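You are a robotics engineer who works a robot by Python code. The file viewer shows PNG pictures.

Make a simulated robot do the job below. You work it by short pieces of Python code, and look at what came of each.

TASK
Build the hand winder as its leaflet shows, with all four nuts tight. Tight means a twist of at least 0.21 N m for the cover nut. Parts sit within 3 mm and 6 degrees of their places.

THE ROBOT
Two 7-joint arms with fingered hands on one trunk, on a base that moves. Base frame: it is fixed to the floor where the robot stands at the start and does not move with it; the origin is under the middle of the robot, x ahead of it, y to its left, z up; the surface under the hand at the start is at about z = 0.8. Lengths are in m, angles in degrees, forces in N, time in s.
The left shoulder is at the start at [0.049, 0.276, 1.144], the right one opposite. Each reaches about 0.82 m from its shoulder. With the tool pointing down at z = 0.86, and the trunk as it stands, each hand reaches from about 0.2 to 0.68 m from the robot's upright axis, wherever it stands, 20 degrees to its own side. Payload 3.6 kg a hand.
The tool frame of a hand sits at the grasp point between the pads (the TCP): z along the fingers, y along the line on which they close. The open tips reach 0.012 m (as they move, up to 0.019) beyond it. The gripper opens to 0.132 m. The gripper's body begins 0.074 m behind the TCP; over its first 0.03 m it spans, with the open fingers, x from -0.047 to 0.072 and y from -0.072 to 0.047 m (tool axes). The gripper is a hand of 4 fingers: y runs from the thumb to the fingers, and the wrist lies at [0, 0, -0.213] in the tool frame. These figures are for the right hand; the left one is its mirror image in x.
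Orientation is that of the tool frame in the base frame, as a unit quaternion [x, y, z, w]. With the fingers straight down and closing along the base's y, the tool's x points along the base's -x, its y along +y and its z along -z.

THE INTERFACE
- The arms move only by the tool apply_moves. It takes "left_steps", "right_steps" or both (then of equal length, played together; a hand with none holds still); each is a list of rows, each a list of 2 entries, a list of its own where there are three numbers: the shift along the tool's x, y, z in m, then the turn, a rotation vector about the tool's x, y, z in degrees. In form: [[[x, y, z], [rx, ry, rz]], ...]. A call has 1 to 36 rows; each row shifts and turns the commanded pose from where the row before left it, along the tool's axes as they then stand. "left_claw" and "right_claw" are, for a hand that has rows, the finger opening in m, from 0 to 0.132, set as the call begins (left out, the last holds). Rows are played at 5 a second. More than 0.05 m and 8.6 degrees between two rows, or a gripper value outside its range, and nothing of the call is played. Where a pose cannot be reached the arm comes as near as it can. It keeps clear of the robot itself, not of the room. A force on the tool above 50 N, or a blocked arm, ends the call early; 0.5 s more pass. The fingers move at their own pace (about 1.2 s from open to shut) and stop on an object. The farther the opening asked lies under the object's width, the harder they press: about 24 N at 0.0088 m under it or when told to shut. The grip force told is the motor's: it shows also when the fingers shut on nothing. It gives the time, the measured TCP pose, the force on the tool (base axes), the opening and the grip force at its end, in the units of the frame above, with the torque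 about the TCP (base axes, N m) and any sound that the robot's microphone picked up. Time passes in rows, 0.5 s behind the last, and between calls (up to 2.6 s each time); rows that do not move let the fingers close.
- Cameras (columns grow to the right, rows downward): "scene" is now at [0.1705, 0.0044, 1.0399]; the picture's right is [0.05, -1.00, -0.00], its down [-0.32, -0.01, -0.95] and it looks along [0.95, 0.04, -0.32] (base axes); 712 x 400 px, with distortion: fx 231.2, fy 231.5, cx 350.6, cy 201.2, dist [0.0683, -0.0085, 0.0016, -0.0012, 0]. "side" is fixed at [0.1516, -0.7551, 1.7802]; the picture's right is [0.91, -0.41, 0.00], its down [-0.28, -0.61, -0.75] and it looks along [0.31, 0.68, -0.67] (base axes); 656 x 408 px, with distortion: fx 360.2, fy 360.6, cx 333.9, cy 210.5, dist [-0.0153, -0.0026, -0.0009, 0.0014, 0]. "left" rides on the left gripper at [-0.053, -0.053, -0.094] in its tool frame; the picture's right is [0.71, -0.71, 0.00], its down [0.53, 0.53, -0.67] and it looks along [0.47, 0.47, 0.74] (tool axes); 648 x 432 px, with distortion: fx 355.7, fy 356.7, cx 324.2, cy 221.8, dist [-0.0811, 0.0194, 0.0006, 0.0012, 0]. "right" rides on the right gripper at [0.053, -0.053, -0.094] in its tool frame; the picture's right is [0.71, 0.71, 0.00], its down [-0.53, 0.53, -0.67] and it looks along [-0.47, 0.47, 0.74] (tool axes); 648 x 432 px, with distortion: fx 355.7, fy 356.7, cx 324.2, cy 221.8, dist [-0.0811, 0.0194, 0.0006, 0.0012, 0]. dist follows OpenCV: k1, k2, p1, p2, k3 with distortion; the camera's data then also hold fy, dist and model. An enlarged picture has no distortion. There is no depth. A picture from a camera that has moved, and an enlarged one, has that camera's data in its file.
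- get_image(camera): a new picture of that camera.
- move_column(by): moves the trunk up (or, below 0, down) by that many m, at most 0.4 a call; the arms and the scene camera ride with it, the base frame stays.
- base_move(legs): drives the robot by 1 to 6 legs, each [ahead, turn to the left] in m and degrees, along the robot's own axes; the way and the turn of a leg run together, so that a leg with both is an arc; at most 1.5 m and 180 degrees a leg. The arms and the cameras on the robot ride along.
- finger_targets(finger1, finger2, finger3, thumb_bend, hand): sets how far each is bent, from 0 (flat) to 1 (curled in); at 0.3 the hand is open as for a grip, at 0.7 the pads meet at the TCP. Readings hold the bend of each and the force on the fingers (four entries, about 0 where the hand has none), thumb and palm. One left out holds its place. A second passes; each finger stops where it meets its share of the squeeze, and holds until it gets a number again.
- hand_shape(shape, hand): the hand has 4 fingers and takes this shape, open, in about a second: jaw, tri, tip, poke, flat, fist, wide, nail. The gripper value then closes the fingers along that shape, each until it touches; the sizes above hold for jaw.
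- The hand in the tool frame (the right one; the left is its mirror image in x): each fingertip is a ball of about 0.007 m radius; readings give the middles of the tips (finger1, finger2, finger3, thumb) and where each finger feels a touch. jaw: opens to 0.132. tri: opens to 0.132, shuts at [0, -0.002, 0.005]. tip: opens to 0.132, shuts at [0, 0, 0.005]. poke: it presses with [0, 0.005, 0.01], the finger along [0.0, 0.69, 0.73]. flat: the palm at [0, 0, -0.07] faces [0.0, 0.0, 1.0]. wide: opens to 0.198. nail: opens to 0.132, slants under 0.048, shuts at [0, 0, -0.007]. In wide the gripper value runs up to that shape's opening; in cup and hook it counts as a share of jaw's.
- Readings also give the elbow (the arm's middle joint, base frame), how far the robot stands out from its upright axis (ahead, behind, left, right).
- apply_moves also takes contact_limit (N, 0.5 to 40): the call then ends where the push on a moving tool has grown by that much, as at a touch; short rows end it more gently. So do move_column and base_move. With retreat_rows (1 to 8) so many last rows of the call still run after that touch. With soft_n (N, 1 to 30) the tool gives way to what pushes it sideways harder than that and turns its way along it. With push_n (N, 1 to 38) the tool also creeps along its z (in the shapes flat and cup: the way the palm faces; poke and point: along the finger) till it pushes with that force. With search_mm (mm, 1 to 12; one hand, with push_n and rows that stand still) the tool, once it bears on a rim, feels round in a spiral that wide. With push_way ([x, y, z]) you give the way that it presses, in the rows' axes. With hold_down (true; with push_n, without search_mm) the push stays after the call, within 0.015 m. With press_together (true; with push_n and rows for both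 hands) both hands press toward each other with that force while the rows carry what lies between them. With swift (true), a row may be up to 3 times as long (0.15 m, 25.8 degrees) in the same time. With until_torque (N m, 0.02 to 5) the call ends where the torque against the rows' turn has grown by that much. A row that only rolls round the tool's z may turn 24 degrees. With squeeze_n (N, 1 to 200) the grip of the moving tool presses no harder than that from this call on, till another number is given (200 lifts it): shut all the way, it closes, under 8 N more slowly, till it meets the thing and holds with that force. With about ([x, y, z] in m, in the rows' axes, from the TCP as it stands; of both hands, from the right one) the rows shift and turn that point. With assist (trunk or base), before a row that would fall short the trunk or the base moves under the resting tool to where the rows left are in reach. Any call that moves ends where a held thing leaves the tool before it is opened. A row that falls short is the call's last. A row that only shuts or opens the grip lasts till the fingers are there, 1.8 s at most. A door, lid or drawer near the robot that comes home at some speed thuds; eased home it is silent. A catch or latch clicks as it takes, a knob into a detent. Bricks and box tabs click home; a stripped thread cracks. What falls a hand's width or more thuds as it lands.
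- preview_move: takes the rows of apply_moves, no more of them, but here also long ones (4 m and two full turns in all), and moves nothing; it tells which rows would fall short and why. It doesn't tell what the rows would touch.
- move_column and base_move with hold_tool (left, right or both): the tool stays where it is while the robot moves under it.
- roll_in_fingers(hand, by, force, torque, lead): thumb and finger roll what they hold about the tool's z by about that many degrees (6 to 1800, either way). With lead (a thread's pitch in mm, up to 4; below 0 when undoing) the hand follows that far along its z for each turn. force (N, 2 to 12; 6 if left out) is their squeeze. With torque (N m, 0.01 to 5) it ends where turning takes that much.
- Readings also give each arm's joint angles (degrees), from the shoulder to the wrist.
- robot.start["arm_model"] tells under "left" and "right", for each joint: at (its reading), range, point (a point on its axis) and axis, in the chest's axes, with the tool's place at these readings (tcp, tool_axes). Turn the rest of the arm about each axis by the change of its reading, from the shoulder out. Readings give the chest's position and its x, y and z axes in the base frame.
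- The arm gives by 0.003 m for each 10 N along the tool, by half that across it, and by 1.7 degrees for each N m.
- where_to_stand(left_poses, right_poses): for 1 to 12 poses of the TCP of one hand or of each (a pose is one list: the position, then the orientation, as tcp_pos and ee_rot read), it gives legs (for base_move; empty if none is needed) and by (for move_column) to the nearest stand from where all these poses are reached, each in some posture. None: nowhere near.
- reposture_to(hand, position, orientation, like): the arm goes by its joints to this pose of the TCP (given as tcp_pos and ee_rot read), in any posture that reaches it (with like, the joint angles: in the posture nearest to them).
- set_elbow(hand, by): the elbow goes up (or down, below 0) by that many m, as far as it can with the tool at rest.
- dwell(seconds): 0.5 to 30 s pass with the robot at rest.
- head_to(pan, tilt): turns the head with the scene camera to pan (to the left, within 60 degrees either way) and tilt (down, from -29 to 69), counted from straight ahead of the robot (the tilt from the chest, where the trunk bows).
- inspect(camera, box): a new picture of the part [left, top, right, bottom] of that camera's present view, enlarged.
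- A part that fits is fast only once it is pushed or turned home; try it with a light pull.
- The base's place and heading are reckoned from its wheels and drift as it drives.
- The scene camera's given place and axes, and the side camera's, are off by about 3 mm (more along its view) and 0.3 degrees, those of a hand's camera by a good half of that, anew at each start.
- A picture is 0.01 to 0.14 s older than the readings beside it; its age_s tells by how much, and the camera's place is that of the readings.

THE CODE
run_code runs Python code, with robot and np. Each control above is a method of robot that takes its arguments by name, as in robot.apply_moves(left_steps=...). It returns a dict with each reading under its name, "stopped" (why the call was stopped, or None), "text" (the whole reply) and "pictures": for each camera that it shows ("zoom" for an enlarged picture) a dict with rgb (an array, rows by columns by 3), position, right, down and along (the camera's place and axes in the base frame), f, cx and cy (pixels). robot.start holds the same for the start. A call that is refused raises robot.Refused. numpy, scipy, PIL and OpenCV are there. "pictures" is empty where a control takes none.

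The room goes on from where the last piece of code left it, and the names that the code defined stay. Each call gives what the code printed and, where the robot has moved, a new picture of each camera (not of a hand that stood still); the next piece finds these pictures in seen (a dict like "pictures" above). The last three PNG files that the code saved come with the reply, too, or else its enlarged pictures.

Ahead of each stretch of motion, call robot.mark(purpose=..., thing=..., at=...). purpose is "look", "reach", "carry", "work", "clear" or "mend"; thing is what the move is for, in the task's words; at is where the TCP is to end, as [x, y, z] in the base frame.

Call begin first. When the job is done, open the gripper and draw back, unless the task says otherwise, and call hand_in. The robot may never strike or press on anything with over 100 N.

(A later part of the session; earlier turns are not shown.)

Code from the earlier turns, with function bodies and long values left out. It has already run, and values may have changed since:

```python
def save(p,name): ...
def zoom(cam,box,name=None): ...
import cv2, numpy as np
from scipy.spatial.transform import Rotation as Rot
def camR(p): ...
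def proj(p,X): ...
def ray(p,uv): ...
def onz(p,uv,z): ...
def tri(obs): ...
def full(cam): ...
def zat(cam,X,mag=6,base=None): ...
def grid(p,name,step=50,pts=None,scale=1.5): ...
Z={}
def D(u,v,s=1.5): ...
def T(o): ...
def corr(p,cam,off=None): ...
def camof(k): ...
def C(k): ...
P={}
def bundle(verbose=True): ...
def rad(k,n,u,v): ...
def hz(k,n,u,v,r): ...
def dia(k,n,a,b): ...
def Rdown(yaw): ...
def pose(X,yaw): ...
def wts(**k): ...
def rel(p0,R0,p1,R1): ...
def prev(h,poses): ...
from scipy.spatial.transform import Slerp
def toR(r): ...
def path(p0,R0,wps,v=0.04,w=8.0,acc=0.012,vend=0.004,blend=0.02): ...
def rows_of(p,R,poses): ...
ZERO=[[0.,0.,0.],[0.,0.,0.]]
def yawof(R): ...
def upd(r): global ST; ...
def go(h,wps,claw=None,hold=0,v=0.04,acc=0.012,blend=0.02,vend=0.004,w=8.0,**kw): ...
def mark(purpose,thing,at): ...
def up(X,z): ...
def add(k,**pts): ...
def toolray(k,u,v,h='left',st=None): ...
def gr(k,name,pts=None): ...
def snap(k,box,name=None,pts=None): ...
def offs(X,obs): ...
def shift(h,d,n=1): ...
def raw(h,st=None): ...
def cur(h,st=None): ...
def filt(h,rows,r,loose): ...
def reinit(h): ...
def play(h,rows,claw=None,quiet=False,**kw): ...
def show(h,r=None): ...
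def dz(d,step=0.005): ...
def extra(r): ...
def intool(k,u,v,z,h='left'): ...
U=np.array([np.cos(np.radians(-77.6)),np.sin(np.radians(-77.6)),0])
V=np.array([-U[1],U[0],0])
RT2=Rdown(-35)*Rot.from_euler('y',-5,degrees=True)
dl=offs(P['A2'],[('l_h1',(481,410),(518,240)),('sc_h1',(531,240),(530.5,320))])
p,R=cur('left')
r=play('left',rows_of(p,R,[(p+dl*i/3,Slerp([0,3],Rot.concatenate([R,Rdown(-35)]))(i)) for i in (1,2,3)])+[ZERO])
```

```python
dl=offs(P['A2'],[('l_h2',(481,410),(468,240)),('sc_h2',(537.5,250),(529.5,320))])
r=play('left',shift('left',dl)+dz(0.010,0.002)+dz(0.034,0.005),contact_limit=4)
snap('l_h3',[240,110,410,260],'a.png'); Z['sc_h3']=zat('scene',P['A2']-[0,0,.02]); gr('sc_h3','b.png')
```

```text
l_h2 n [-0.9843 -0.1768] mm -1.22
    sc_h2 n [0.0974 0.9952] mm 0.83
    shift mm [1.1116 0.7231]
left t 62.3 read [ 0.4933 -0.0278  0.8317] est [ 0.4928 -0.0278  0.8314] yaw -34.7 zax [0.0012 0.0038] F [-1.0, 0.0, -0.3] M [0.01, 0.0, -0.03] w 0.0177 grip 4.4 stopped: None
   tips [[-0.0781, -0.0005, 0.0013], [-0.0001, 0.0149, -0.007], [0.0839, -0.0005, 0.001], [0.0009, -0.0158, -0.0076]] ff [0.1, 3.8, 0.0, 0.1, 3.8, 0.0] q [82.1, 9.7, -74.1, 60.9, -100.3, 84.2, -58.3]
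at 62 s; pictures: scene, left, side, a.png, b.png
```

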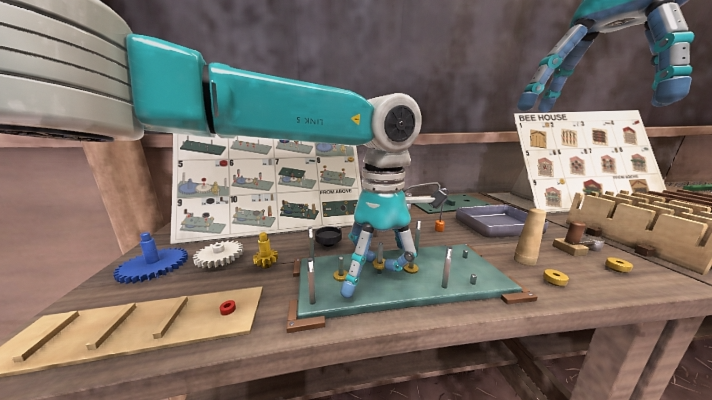

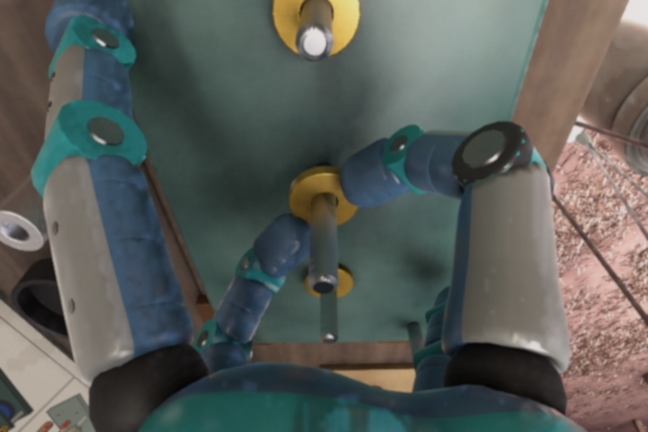

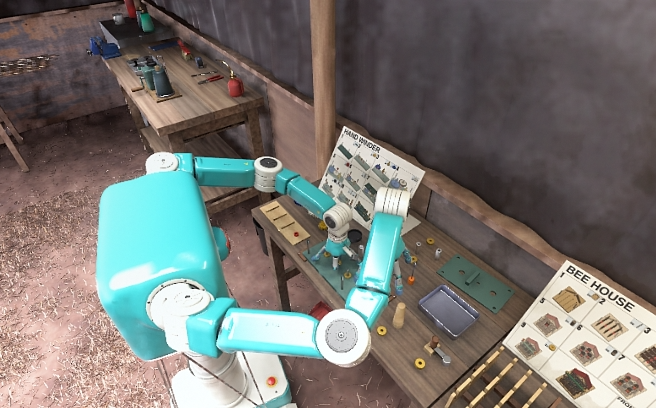

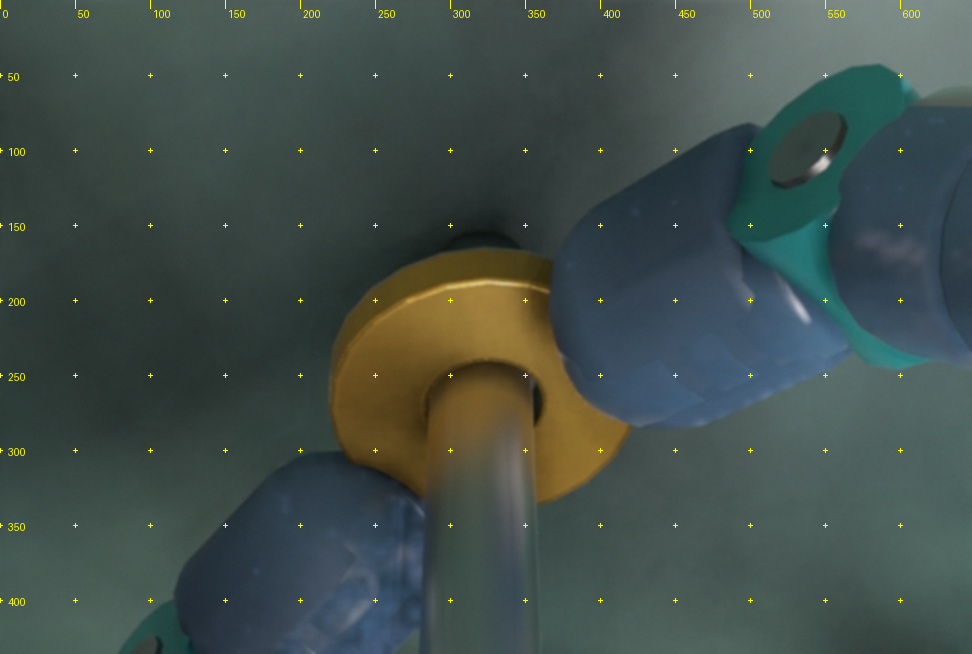

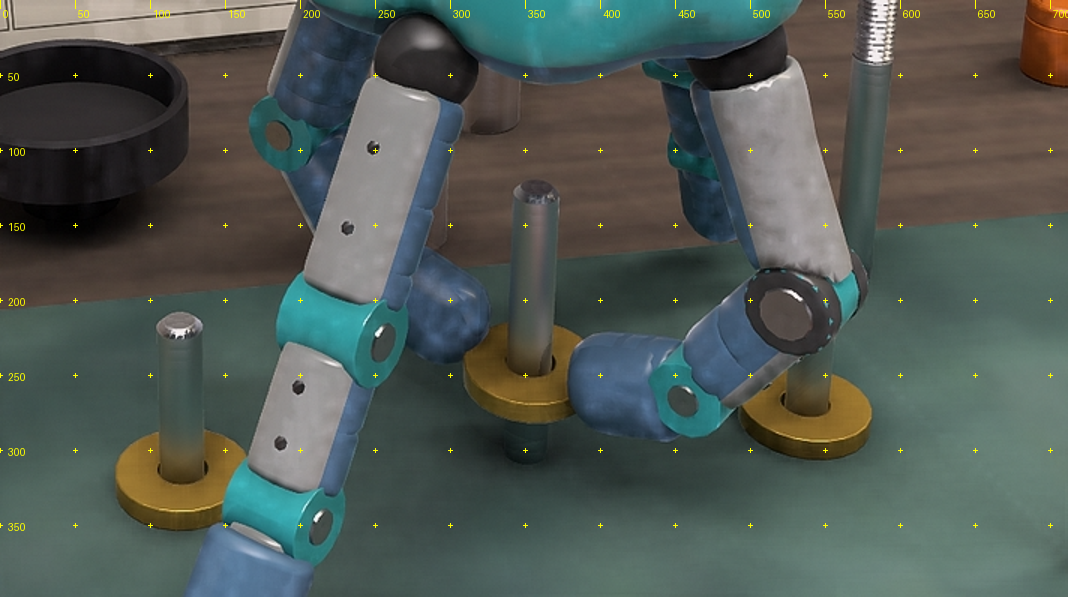

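```python
def topview(k,X,z,half=0.06,res=0.0002):
    "picture flattened onto the plane z; right = +U, up = +V"
    q=C(k); n=int(2*half/res); g=(np.arange(n)-(n-1)/2)*res
    uu,vv=np.meshgrid(g,-g); W=np.array([X[0],X[1],z])+uu[...,None]*U+vv[...,None]*V
    px=proj(q,W.reshape(-1,3)).reshape(n,n,2).astype(np.float32)
    return cv2.remap(q['rgb'],px[...,0],px[...,1],cv2.INTER_CUBIC)
def gearpts(X,z,N,ph,m=0.003):
    a=np.radians(ph+360/N*np.arange(N)); r=m*N/2+m
    return np.array([X[0],X[1],z])+r*(np.cos(a)[:,None]*U+np.sin(a)[:,None]*V)
def phase(k,X,z,N,fn,r0=None,r1=None,arc=None):
    q=C(k); rp=0.003*N/2; a=np.radians(np.arange(0,360,0.5)); rs=np.linspace(r0 or rp-0.001,r1 or rp+0.002,7)
    W=np.array([X[0],X[1],z])+rs[:,None,None]*(np.cos(a)[None,:,None]*U+np.sin(a)[None,:,None]*V)
    px=proj(q,W.reshape(-1,3)).reshape(len(rs),-1,2).astype(np.float32)
    I=fn(cv2.remap(q['rgb'],px[...,0],px[...,1],cv2.INTER_LINEAR).astype(float)).mean(0)
    out=[]
    for s in range(0,720,120):
        c=((I[s:s+120]-I[s:s+120].mean())*np.exp(1j*N*a[s:s+120])).mean(); out.append((round(np.degrees(np.angle(c))/N%(360/N),1),round(abs(c),1)))
    c=((I-I.mean())*np.exp(1j*N*a)).mean()
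    return round(np.degrees(np.angle(c))/N%(360/N),2),out
for n in ['GB','GW','GY']:
    Z['sd_'+n]=zat('side',up(P[n],0.82),9); Z['sc_'+n]=zat('scene',up(P[n],0.82),6)
ims=[np.hstack([topview(c+'_'+n,P[n],z,0.055,0.0003) for n,z in [('GB',0.8108),('GW',0.8228),('GY',0.8228)]]) for c in ['sd','sc']]
save(np.vstack(ims),'a.png')
Z['sc_gw']=zoom('scene',[188,235,248,272]); 
im=(255*(Z['sc_gw']['rgb']/255.)**0.55).astype(np.uint8); save(cv2.resize(im,None,fx=1.5,fy=1.5,interpolation=cv2.INTER_CUBIC),'b.png')
for c in ['sd','sc']:
    print(c,'B',phase(c+'_GB',P['GB'],0.8108,30,lambda I:I[...,2]-I[...,0]))
    print(c,'W',phase(c+'_GW',P['GW'],0.8228,24,lambda I:I.mean(-1)))
    print(c,'Y',phase(c+'_GY',P['GY'],0.8228,12,lambda I:I[...,0]-I[...,2]))
```

```text
sd B (np.float64(2.91), [(np.float64(10.2), np.float64(6.2)), (np.float64(2.2), np.float64(0.1)), (np.float64(2.2), np.float64(3.7)), (np.float64(2.7), np.float64(2.8)), (np.float64(4.1), np.float64(12.3)), (np.float64(1.4), np.float64(2.6))])
sd W (np.float64(10.18), [(np.float64(10.6), np.float64(3.8)), (np.float64(9.2), np.float64(0.4)), (np.float64(6.4), np.float64(7.4)), (np.float64(12.0), np.float64(3.2)), (np.float64(10.8), np.float64(25.0)), (np.float64(9.6), np.float64(7.3))])
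sd Y (np.float64(0.82), [(np.float64(6.1), np.float64(8.3)), (np.float64(11.0), np.float64(0.3)), (np.float64(29.1), np.float64(5.8)), (np.float64(1.4), np.float64(16.4)), (np.float64(2.1), np.float64(15.4)), (np.float64(27.2), np.float64(17.3))])
sc B (np.float64(3.1), [(np.float64(1.4), np.float64(14.6)), (np.float64(2.2), np.float64(14.2)), (np.float64(3.3), np.float64(17.5)), (np.float64(5.7), np.float64(15.3)), (np.float64(4.1), np.float64(13.5)), (np.float64(2.1), np.float64(11.3))])
sc W (np.float64(9.58), [(np.float64(7.8), np.float64(26.2)), (np.float64(9.4), np.float64(22.9)), (np.float64(11.2), np.float64(26.1)), (np.float64(11.8), np.float64(24.5)), (np.float64(9.9), np.float64(27.5)), (np.float64(7.9), np.float64(30.7))])
sc Y (np.float64(26.89), [(np.float64(21.7), np.float64(15.1)), (np.float64(22.3), np.float64(11.3)), (np.float64(3.7), np.float64(22.8)), (np.float64(4.2), np.float64(3.9)), (np.float64(0.1), np.float64(15.6)), (np.float64(22.7), np.float64(17.7))])
at 62 s; pictures: a.png, b.png
```

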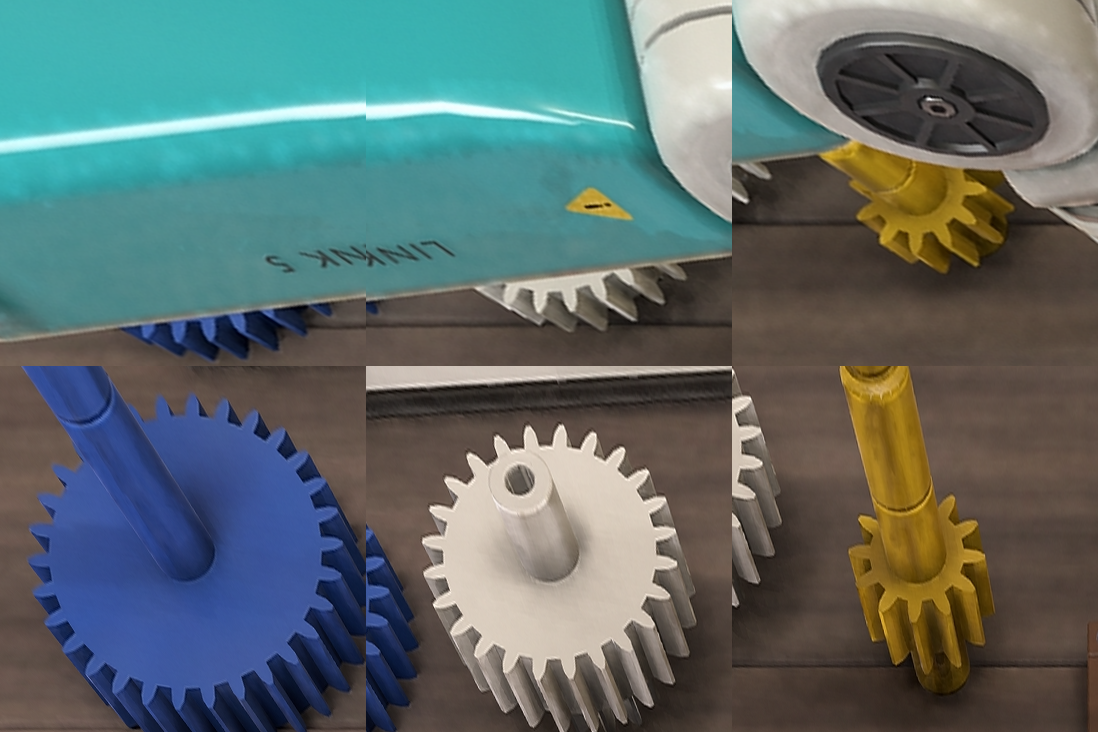

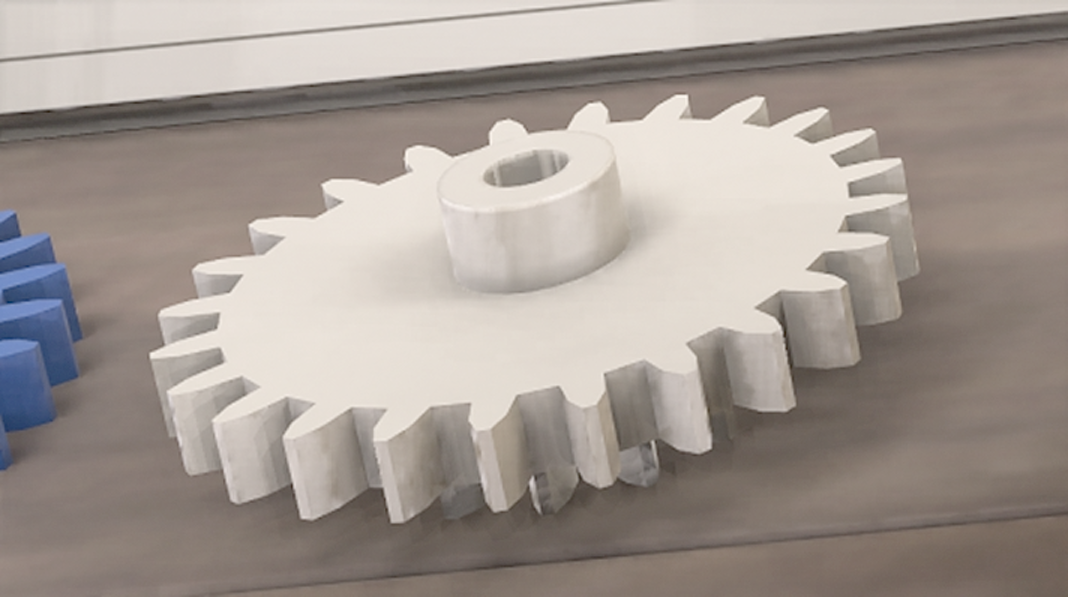

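```python
def ang(X,Cc): d=np.array(X)-Cc; return round(np.degrees(np.arctan2(d@V,d@U))%360,1), round(np.hypot(d@U,d@V)*1000,1)
for k in ['sd_w','sd_g1']:
    print(k,'B',phase(k,P['GB'],0.8108,30,lambda I:I[...,2]-I[...,0])[0],'W',phase(k,P['GW'],0.8228,24,lambda I:I.mean(-1))[0],'Y',phase(k,P['GY'],0.8228,12,lambda I:I[...,0]-I[...,2])[0])
for u,v in [(452,517),(541,513),(652,484)]: print('pinion',ang(onz(C('sc_gw'),D(u,v),0.801),P['GW']))
for u,v in [(380,443),(484,428),(595,405),(690,370)]: print('wheel',ang(onz(C('sc_gw'),D(u,v),0.8228),P['GW']))
ims=[topview('sd_w',P[n],z,0.055,0.0003) for n,z in [('GB',0.8108),('GW',0.8228),('GY',0.8228)]]
save(np.hstack(ims),'a.png')
gr('sd_w','b.png',np.vstack([gearpts(P['GB'],.8108,30,3),gearpts(P['GW'],.8228,24,9.8),gearpts(P['GY'],.8228,12,0)]))
```

```text
sd_w B 3.09 W 9.76 Y 27.85
sd_g1 B 2.99 W 9.74 Y 28.67
pinion (np.float64(251.8), np.float64(21.2))
pinion (np.float64(277.9), np.float64(21.2))
pinion (np.float64(308.0), np.float64(21.6))
wheel (np.float64(265.5), np.float64(39.9))
wheel (np.float64(279.8), np.float64(39.2))
wheel (np.float64(295.1), np.float64(39.6))
wheel (np.float64(309.1), np.float64(39.0))
at 62 s; pictures: a.png, b.png
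```

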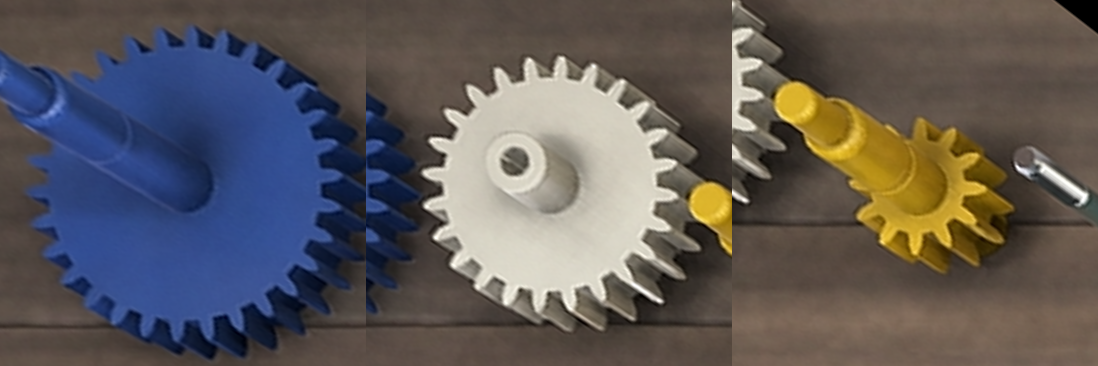

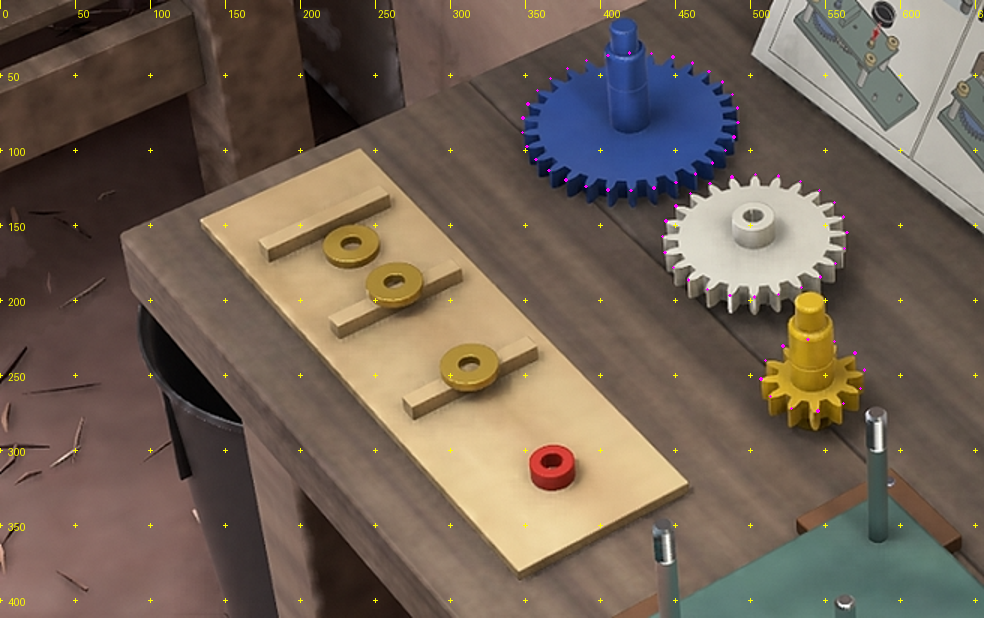

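```python
p,R=cur('left')
mark('clear','washer',up(p,0.91))
r=play('left',[ZERO]*2,claw=0.034,quiet=True)
mark('reach','yellow gear',up(P['GY'],0.845))
r=go('left',[(up(p,0.915),-35),(up(P['GY'],0.915),-64.3)],blend=0.025,quiet=True)
r=upd(robot.hand_shape(shape='jaw',hand='left'))
r=go('left',[(up(P['GY'],0.845),-64.3)],claw=0.038,v=0.015,acc=0.005)
snap('l_i1',[220,110,430,300],'a.png',[P['GY']]); Z['sc_i1']=zat('scene',up(P['GY'],0.84)); gr('sc_i1','b.png',[P['GY']]); Z['sc_i2']=zat('scene',up(P['A2'],0.83),5); gr('sc_i2','c.png')
```

```text
left t 69.4 read [0.5246 0.172  0.8448] est [0.5247 0.1725 0.8449] yaw -64.3 zax [0. 0.] F [0.4, 0.3, -0.5] M [0.01, -0.01, -0.02] w 0.0407 grip 0.1 stopped: None
   tips [[-0.0239, -0.0001, 0.0048], [0.0005, 0.0237, 0.0055], [0.0243, 0.0001, 0.006], [-0.0004, -0.0288, 0.0047]] ff [0.1, 0.0, 0.0, 0.0, 0.0, 0.2] q [74.5, 40.0, -71.1, 81.0, -98.1, 84.7, -99.2]
at 69 s; pictures: scene, left, side, a.png, b.png, c.png
```

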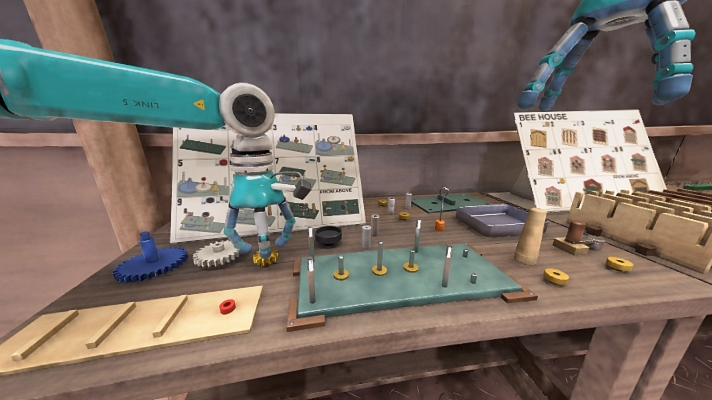

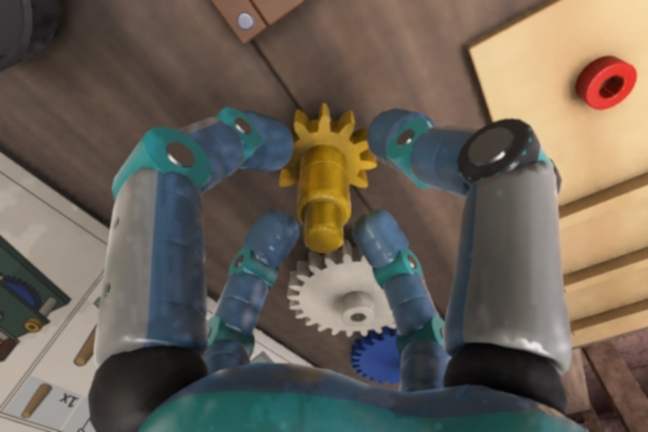

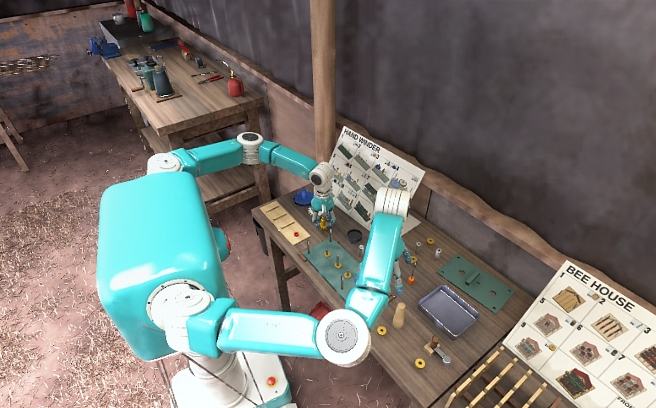

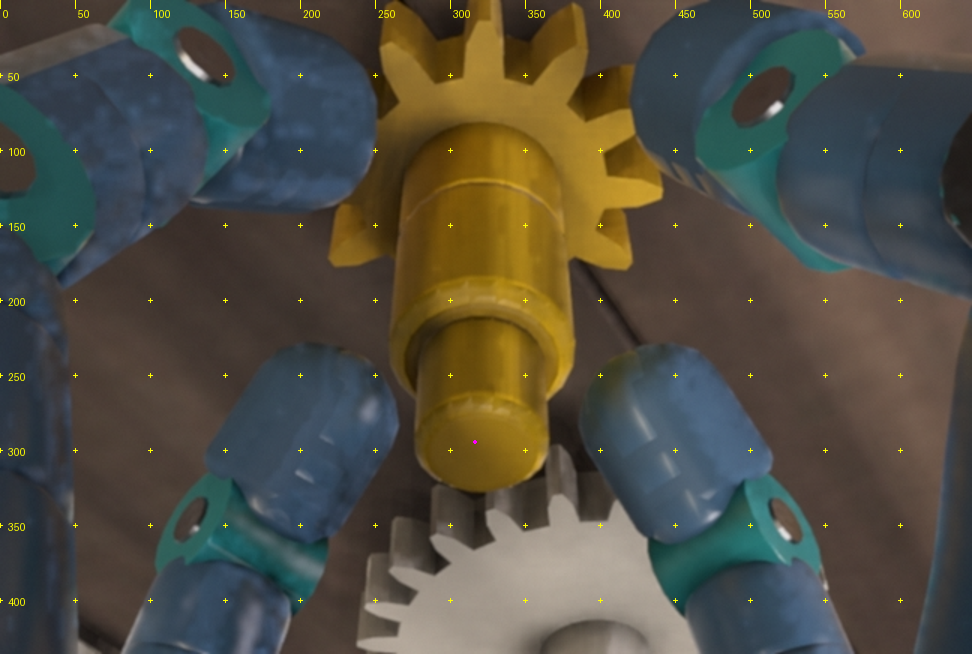

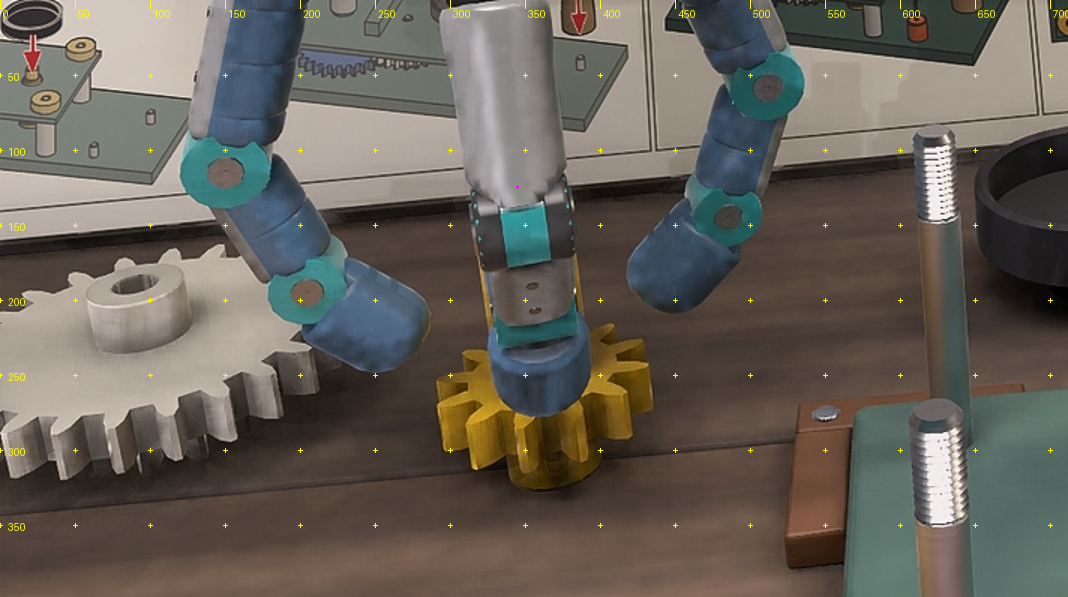

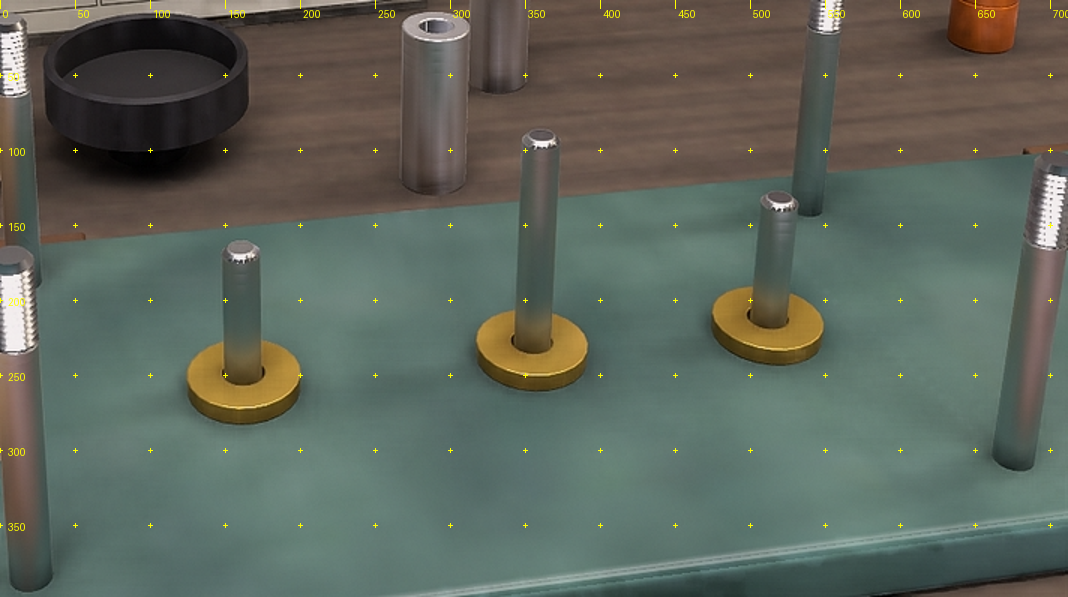

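```python
print(intool('l_i1',482,448,0.8633))
r=play('left',[ZERO]*3,claw=0.023)
r=play('left',[ZERO]*4,claw=0.0,squeeze_n=7.5)
snap('l_i2',[220,90,430,280],'a.png'); Z['sc_i3']=zat('scene',up(P['GY'],0.83)); gr('sc_i3','b.png')
```

```text
(array([ 0.0016,  0.0006, -0.0184]), array([0.5245, 0.1742, 0.8633]))
left t 70.8 read [0.5246 0.172  0.845 ] est [0.5247 0.1724 0.8449] yaw -64.3 zax [0. 0.] F [-0.4, 1.0, -0.8] M [-0.02, 0.01, 0.03] w 0.022 grip 0.1 stopped: None
   tips [[-0.0183, 0.0003, 0.005], [0.0, 0.0182, 0.005], [0.0171, -0.0005, 0.0053], [-0.0005, -0.0177, 0.005]] ff [0.0, 0.1, 0.0, 0.0, 0.1, 0.0] q [74.5, 40.0, -71.1, 81.0, -98.1, 84.7, -99.2]
left t 71.9 read [0.5246 0.1721 0.8448] est [0.5247 0.1723 0.8449] yaw -64.3 zax [0. 0.] F [-0.2, -0.3, -0.8] M [0.02, 0.01, 0.02] w 0.0137 grip 7.6 stopped: None
   tips [[-0.0125, -0.0004, 0.0051], [0.0004, 0.0146, 0.0055], [0.0129, 0.0002, 0.0047], [0.0003, -0.012, 0.0053]] ff [6.3, 6.9, 5.6, 0.0, 6.7, 0.0] q [74.5, 40.0, -71.1, 81.0, -98.1, 84.7, -99.2]
at 72 s; pictures: scene, left, side, a.png, b.png
```

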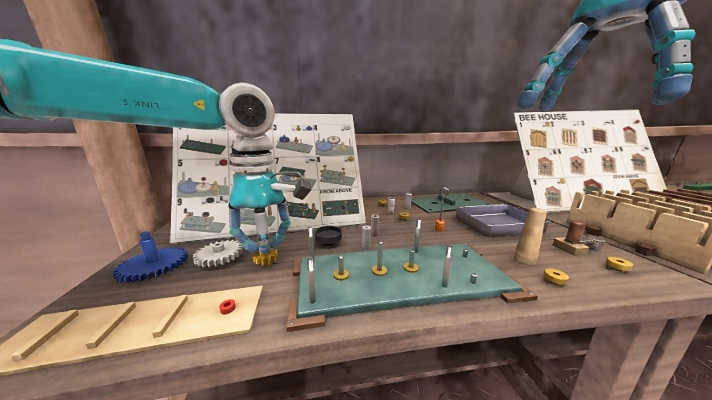

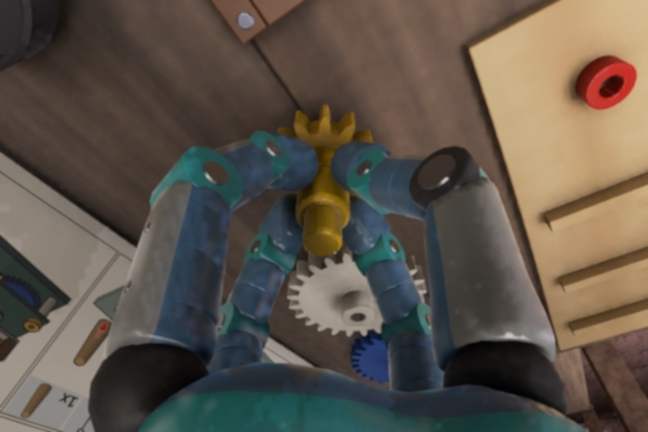

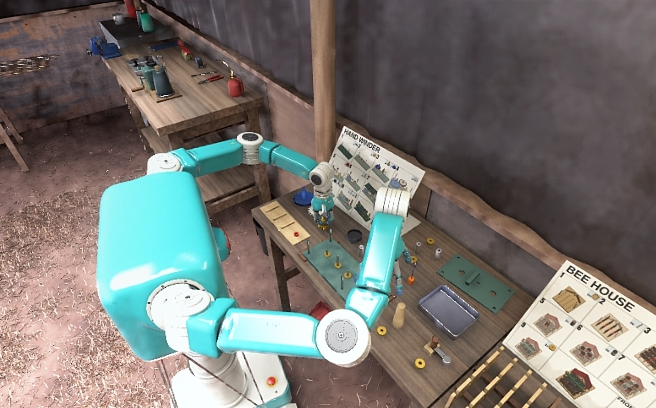

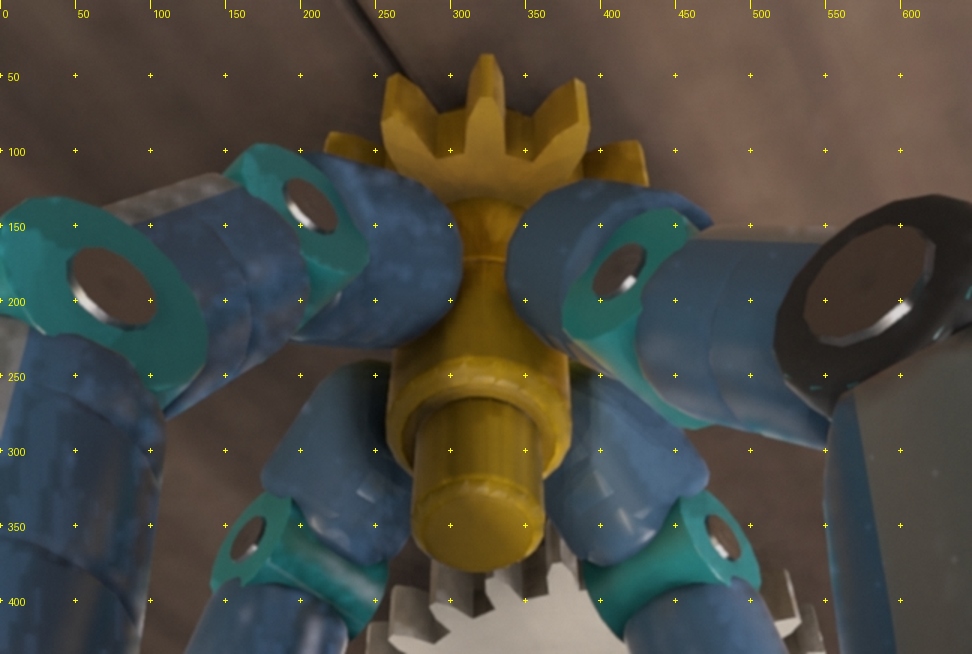

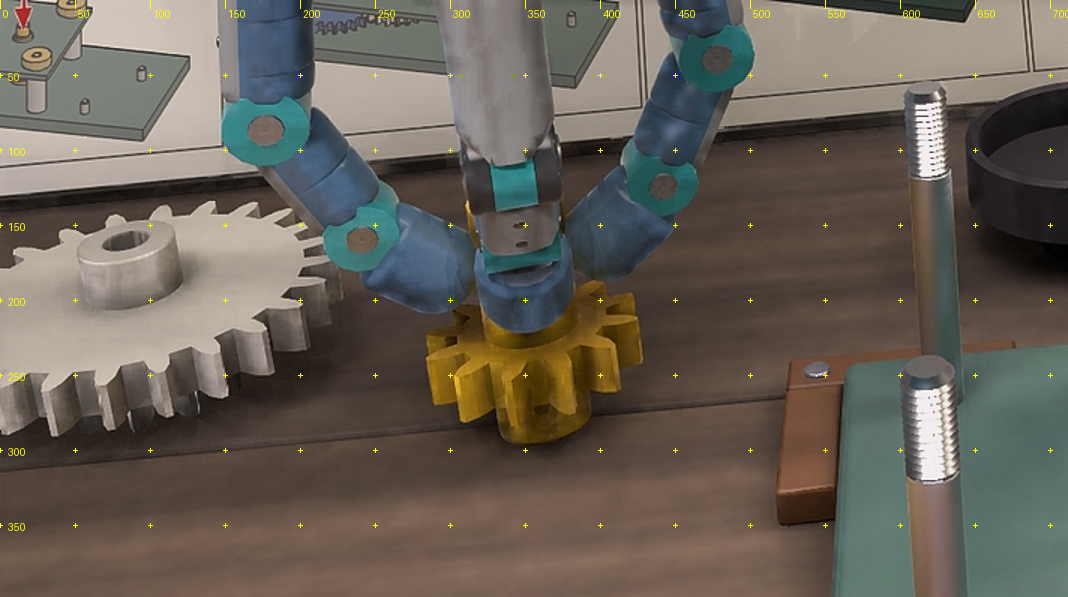

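```python
p,R=cur('left')
mark('carry','yellow gear',up(P['A3'],0.8625))
tg=up(P['A3'],0)-Rdown(-62.6).apply([0.0008,0.0008,0])
r=go('left',[(up(p,0.945),R),(up(tg,0.945),-62.6),(up(tg,0.901),-62.6)],blend=0.025,v=0.035,acc=0.006,vend=0.003,squeeze_n=10)
snap('l_j1',[220,50,430,280],'a.png',[P['A3'],up(P['A3'],.8185),P['A2'],P['PNR']]); Z['sc_j1']=zat('scene',P['A3']+[0,0,0.01]); gr('sc_j1','b.png',[P['A3']]); Z['r_j1']=zat('right',P['A3']); gr('r_j1','c.png',[P['A3']])
```

```text
left t 75.8 read [ 0.5032 -0.0802  0.9004] est [ 0.5031 -0.0807  0.9007] yaw -62.7 zax [-0.0017  0.001 ] F [-0.3, 0.1, 0.6] M [0.02, -0.03, 0.02] w 0.0137 grip 9.3 stopped: None
   tips [[-0.0125, -0.0004, 0.0051], [0.0004, 0.0146, 0.0055], [0.0133, -0.0003, 0.0037], [0.0003, -0.012, 0.0053]] ff [9.0, 10.2, 8.0, 0.0, 8.6, 0.0] q [93.4, 0.2, -72.0, 43.8, -93.6, 88.2, -91.6]
at 76 s; pictures: scene, left, side, a.png, b.png, c.png
```

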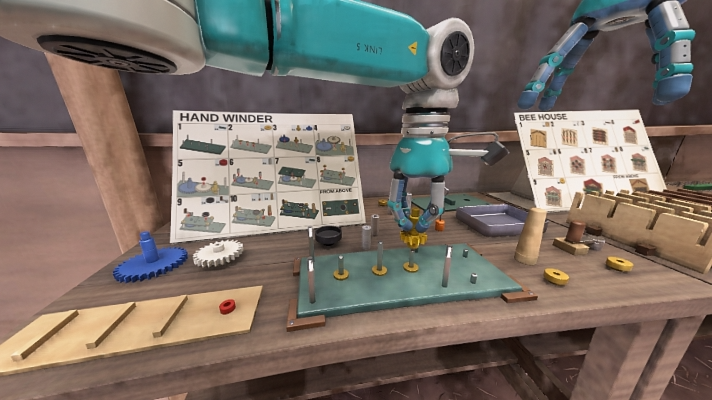

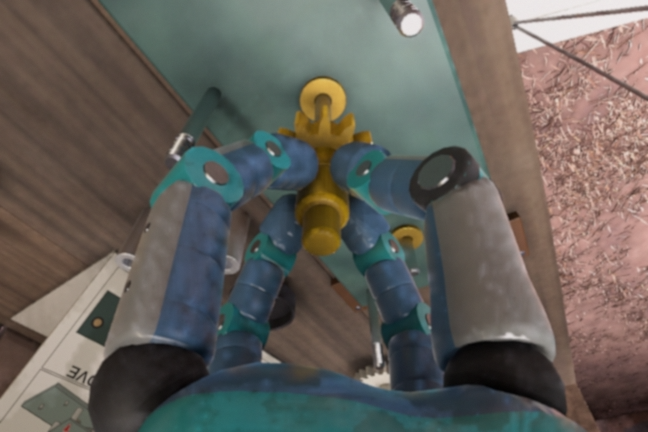

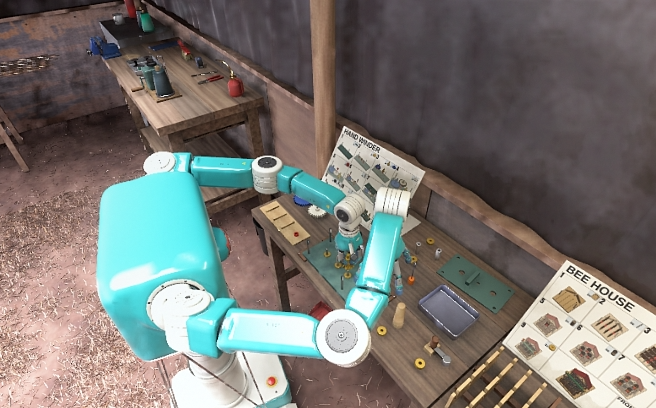

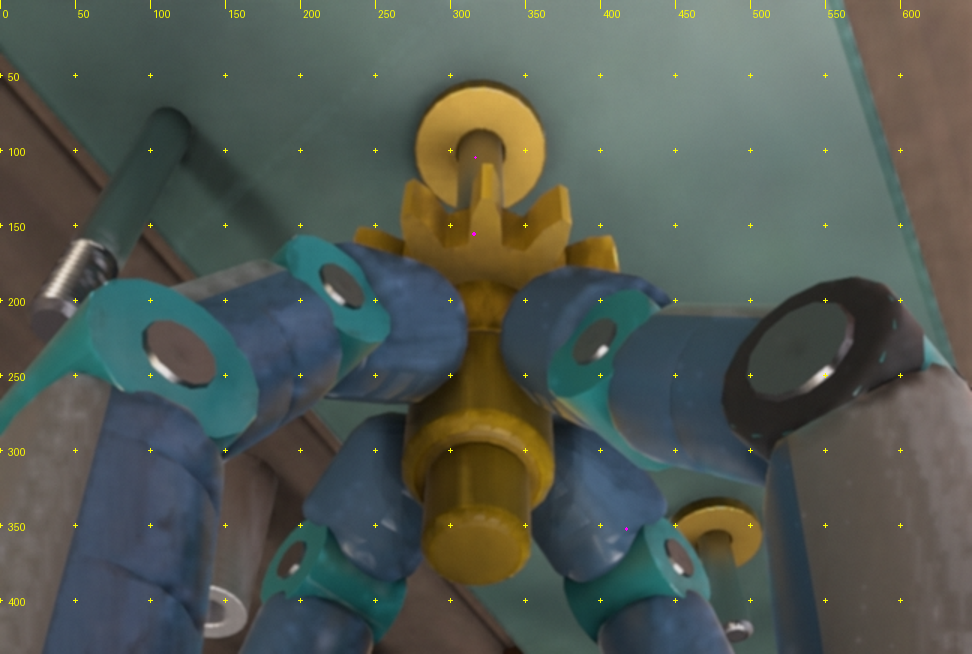

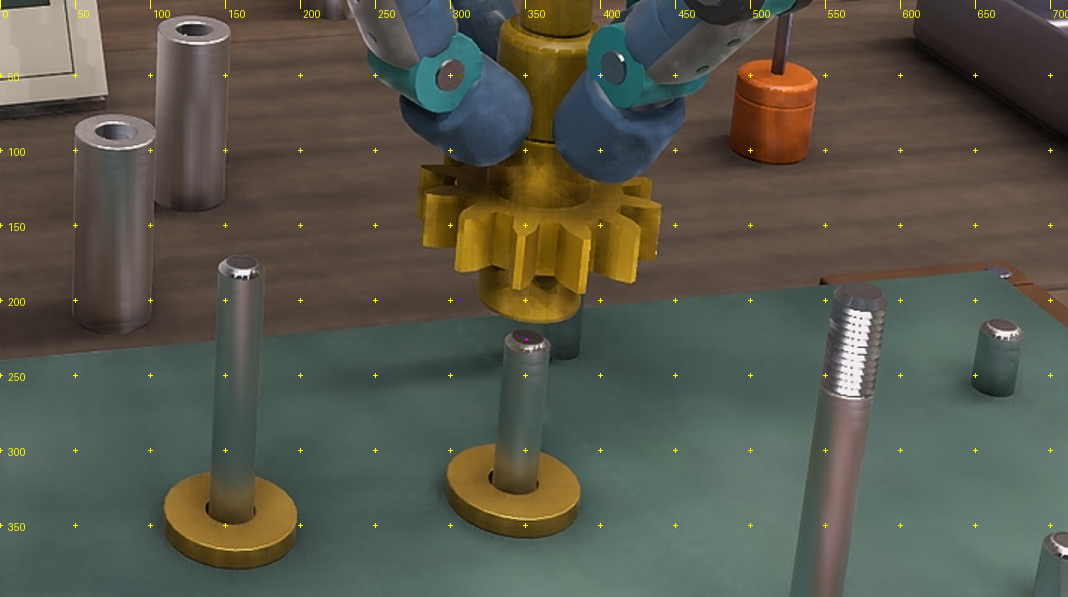

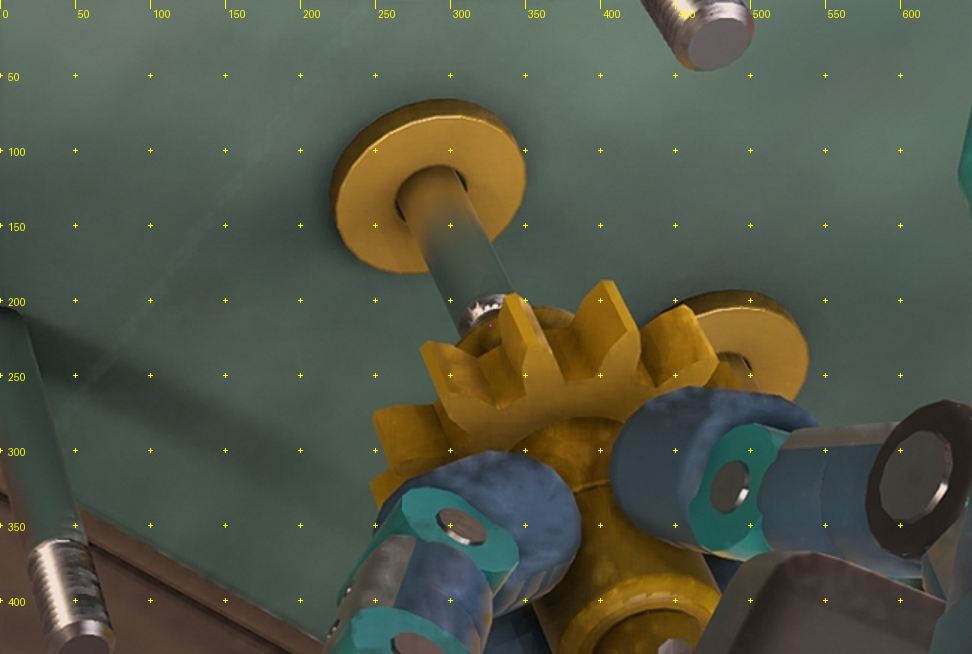

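```python
dl=offs(P['A3'],[('l_j1',(484,252),(480,195)),('sc_j1',(528.5,295),(527.3,343))])
r=play('left',shift('left',dl)+dz(0.006,0.006)+dz(0.008,0.002)+dz(0.021,0.005)+dz(0.006,0.002),contact_limit=4)
snap('l_j2',[220,50,430,280],'a.png'); Z['sc_j2']=zat('scene',P['A3']-[0,0,0.005]); gr('sc_j2','b.png')
```

```text
l_j1 n [-0.9535  0.3015] mm -0.70
    sc_j1 n [0.2401 0.9708] mm -0.58
    shift mm [ 0.5104 -0.7193]
left t 79.2 read [ 0.5025 -0.0818  0.8618] est [ 0.5032 -0.0816  0.8605] yaw -62.8 zax [-0.0007  0.0028] F [-0.1, 0.5, 3.9] M [-0.04, 0.0, 0.01] w 0.0138 grip 10.5 stopped: None
   tips [[-0.0125, -0.0004, 0.0051], [0.0004, 0.0146, 0.0055], [0.0133, -0.0003, 0.0037], [0.0003, -0.012, 0.0053]] ff [9.7, 10.5, 9.1, 0.0, 8.9, 0.0] q [90.3, -2.1, -74.1, 40.7, -95.1, 84.7, -93.0]
at 79 s; pictures: scene, left, side, a.png, b.png
```

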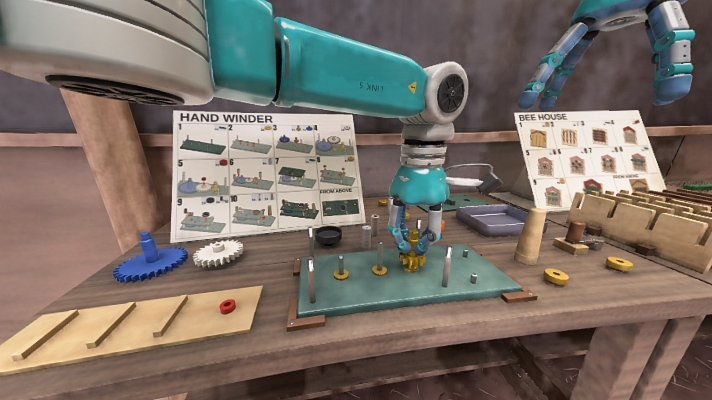

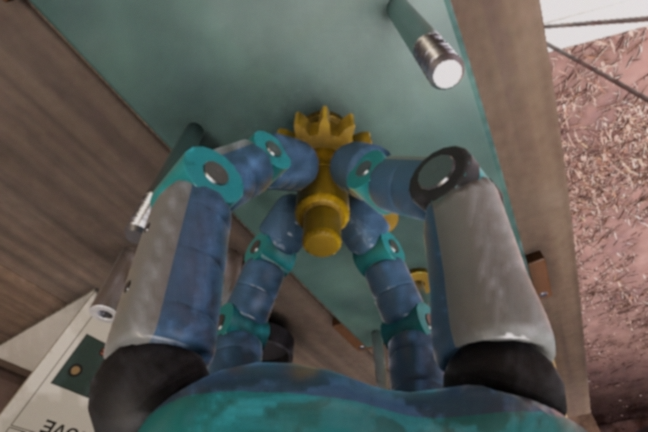

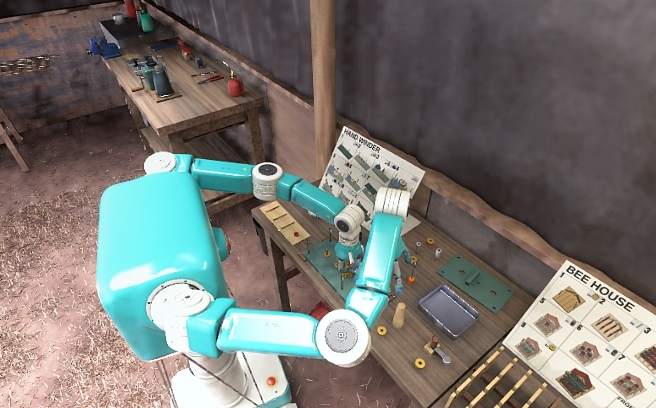

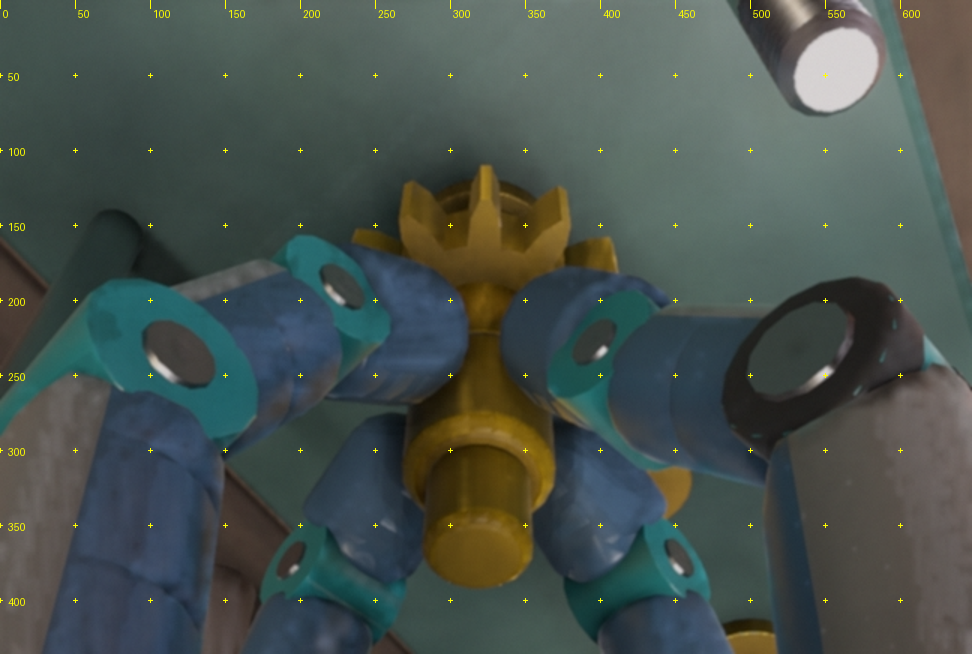

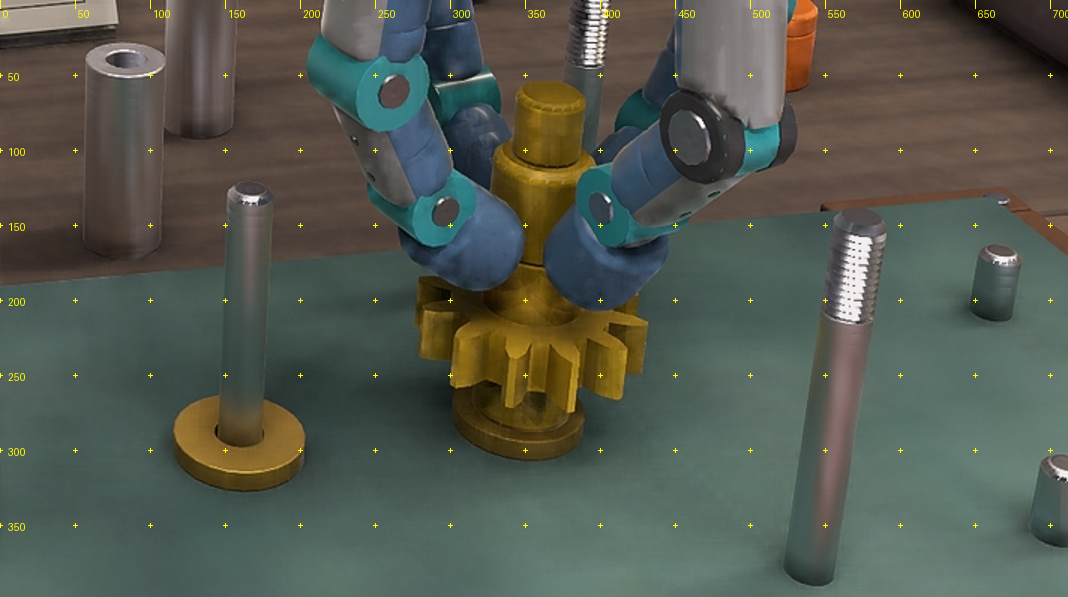

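```python
p,R=cur('left')
mark('clear','yellow gear',up(p,0.91))
r=play('left',[ZERO]*2,claw=0.036,quiet=True)
mark('reach','blue gear',up(P['GB'],0.845))
GB=P['GB']+[0,0.001,0]
r=go('left',[(up(p,0.915),R),(up(GB,0.915),-50),(up(GB,0.845),-50)],blend=0.025,v=0.045,acc=0.01,vend=0.003)
snap('l_k1',[200,90,450,300],'a.png',[P['GB']]); Z['sc_k1']=zat('scene',up(P['GB'],0.84),5); gr('sc_k1','b.png',[P['GB']]); Z['r_k1']=zat('right',up(P['A3'],.85)); gr('r_k1','c.png',gearpts(P['A3'],0.8403,12,0))
print(phase('r_k1',P['A3'],0.8403,12,lambda I:I[...,0]-I[...,2]))
```

```text
left t 84.6 read [0.5195 0.368  0.8442] est [0.5197 0.3683 0.8444] yaw -49.8 zax [-0.0027 -0.001 ] F [-0.4, -0.5, 0.4] M [-0.01, -0.03, -0.04] w 0.036 grip 0.1 stopped: None
   tips [[-0.0244, -0.0003, 0.0048], [0.0006, 0.0256, 0.0052], [0.0254, 0.0003, 0.0051], [0.0004, -0.0237, 0.0048]] ff [0.1, 0.0, 0.1, 0.0, 0.1, 0.0] q [65.8, 63.1, -67.7, 83.4, -93.8, 81.1, -106.4]
(np.float64(27.73), [(np.float64(25.8), np.float64(20.9)), (np.float64(26.6), np.float64(36.9)), (np.float64(21.3), np.float64(18.8)), (np.float64(0.3), np.float64(45.5)), (np.float64(0.2), np.float64(24.1)), (np.float64(27.8), np.float64(27.5))])
at 85 s; pictures: scene, left, side, a.png, b.png, c.png
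```

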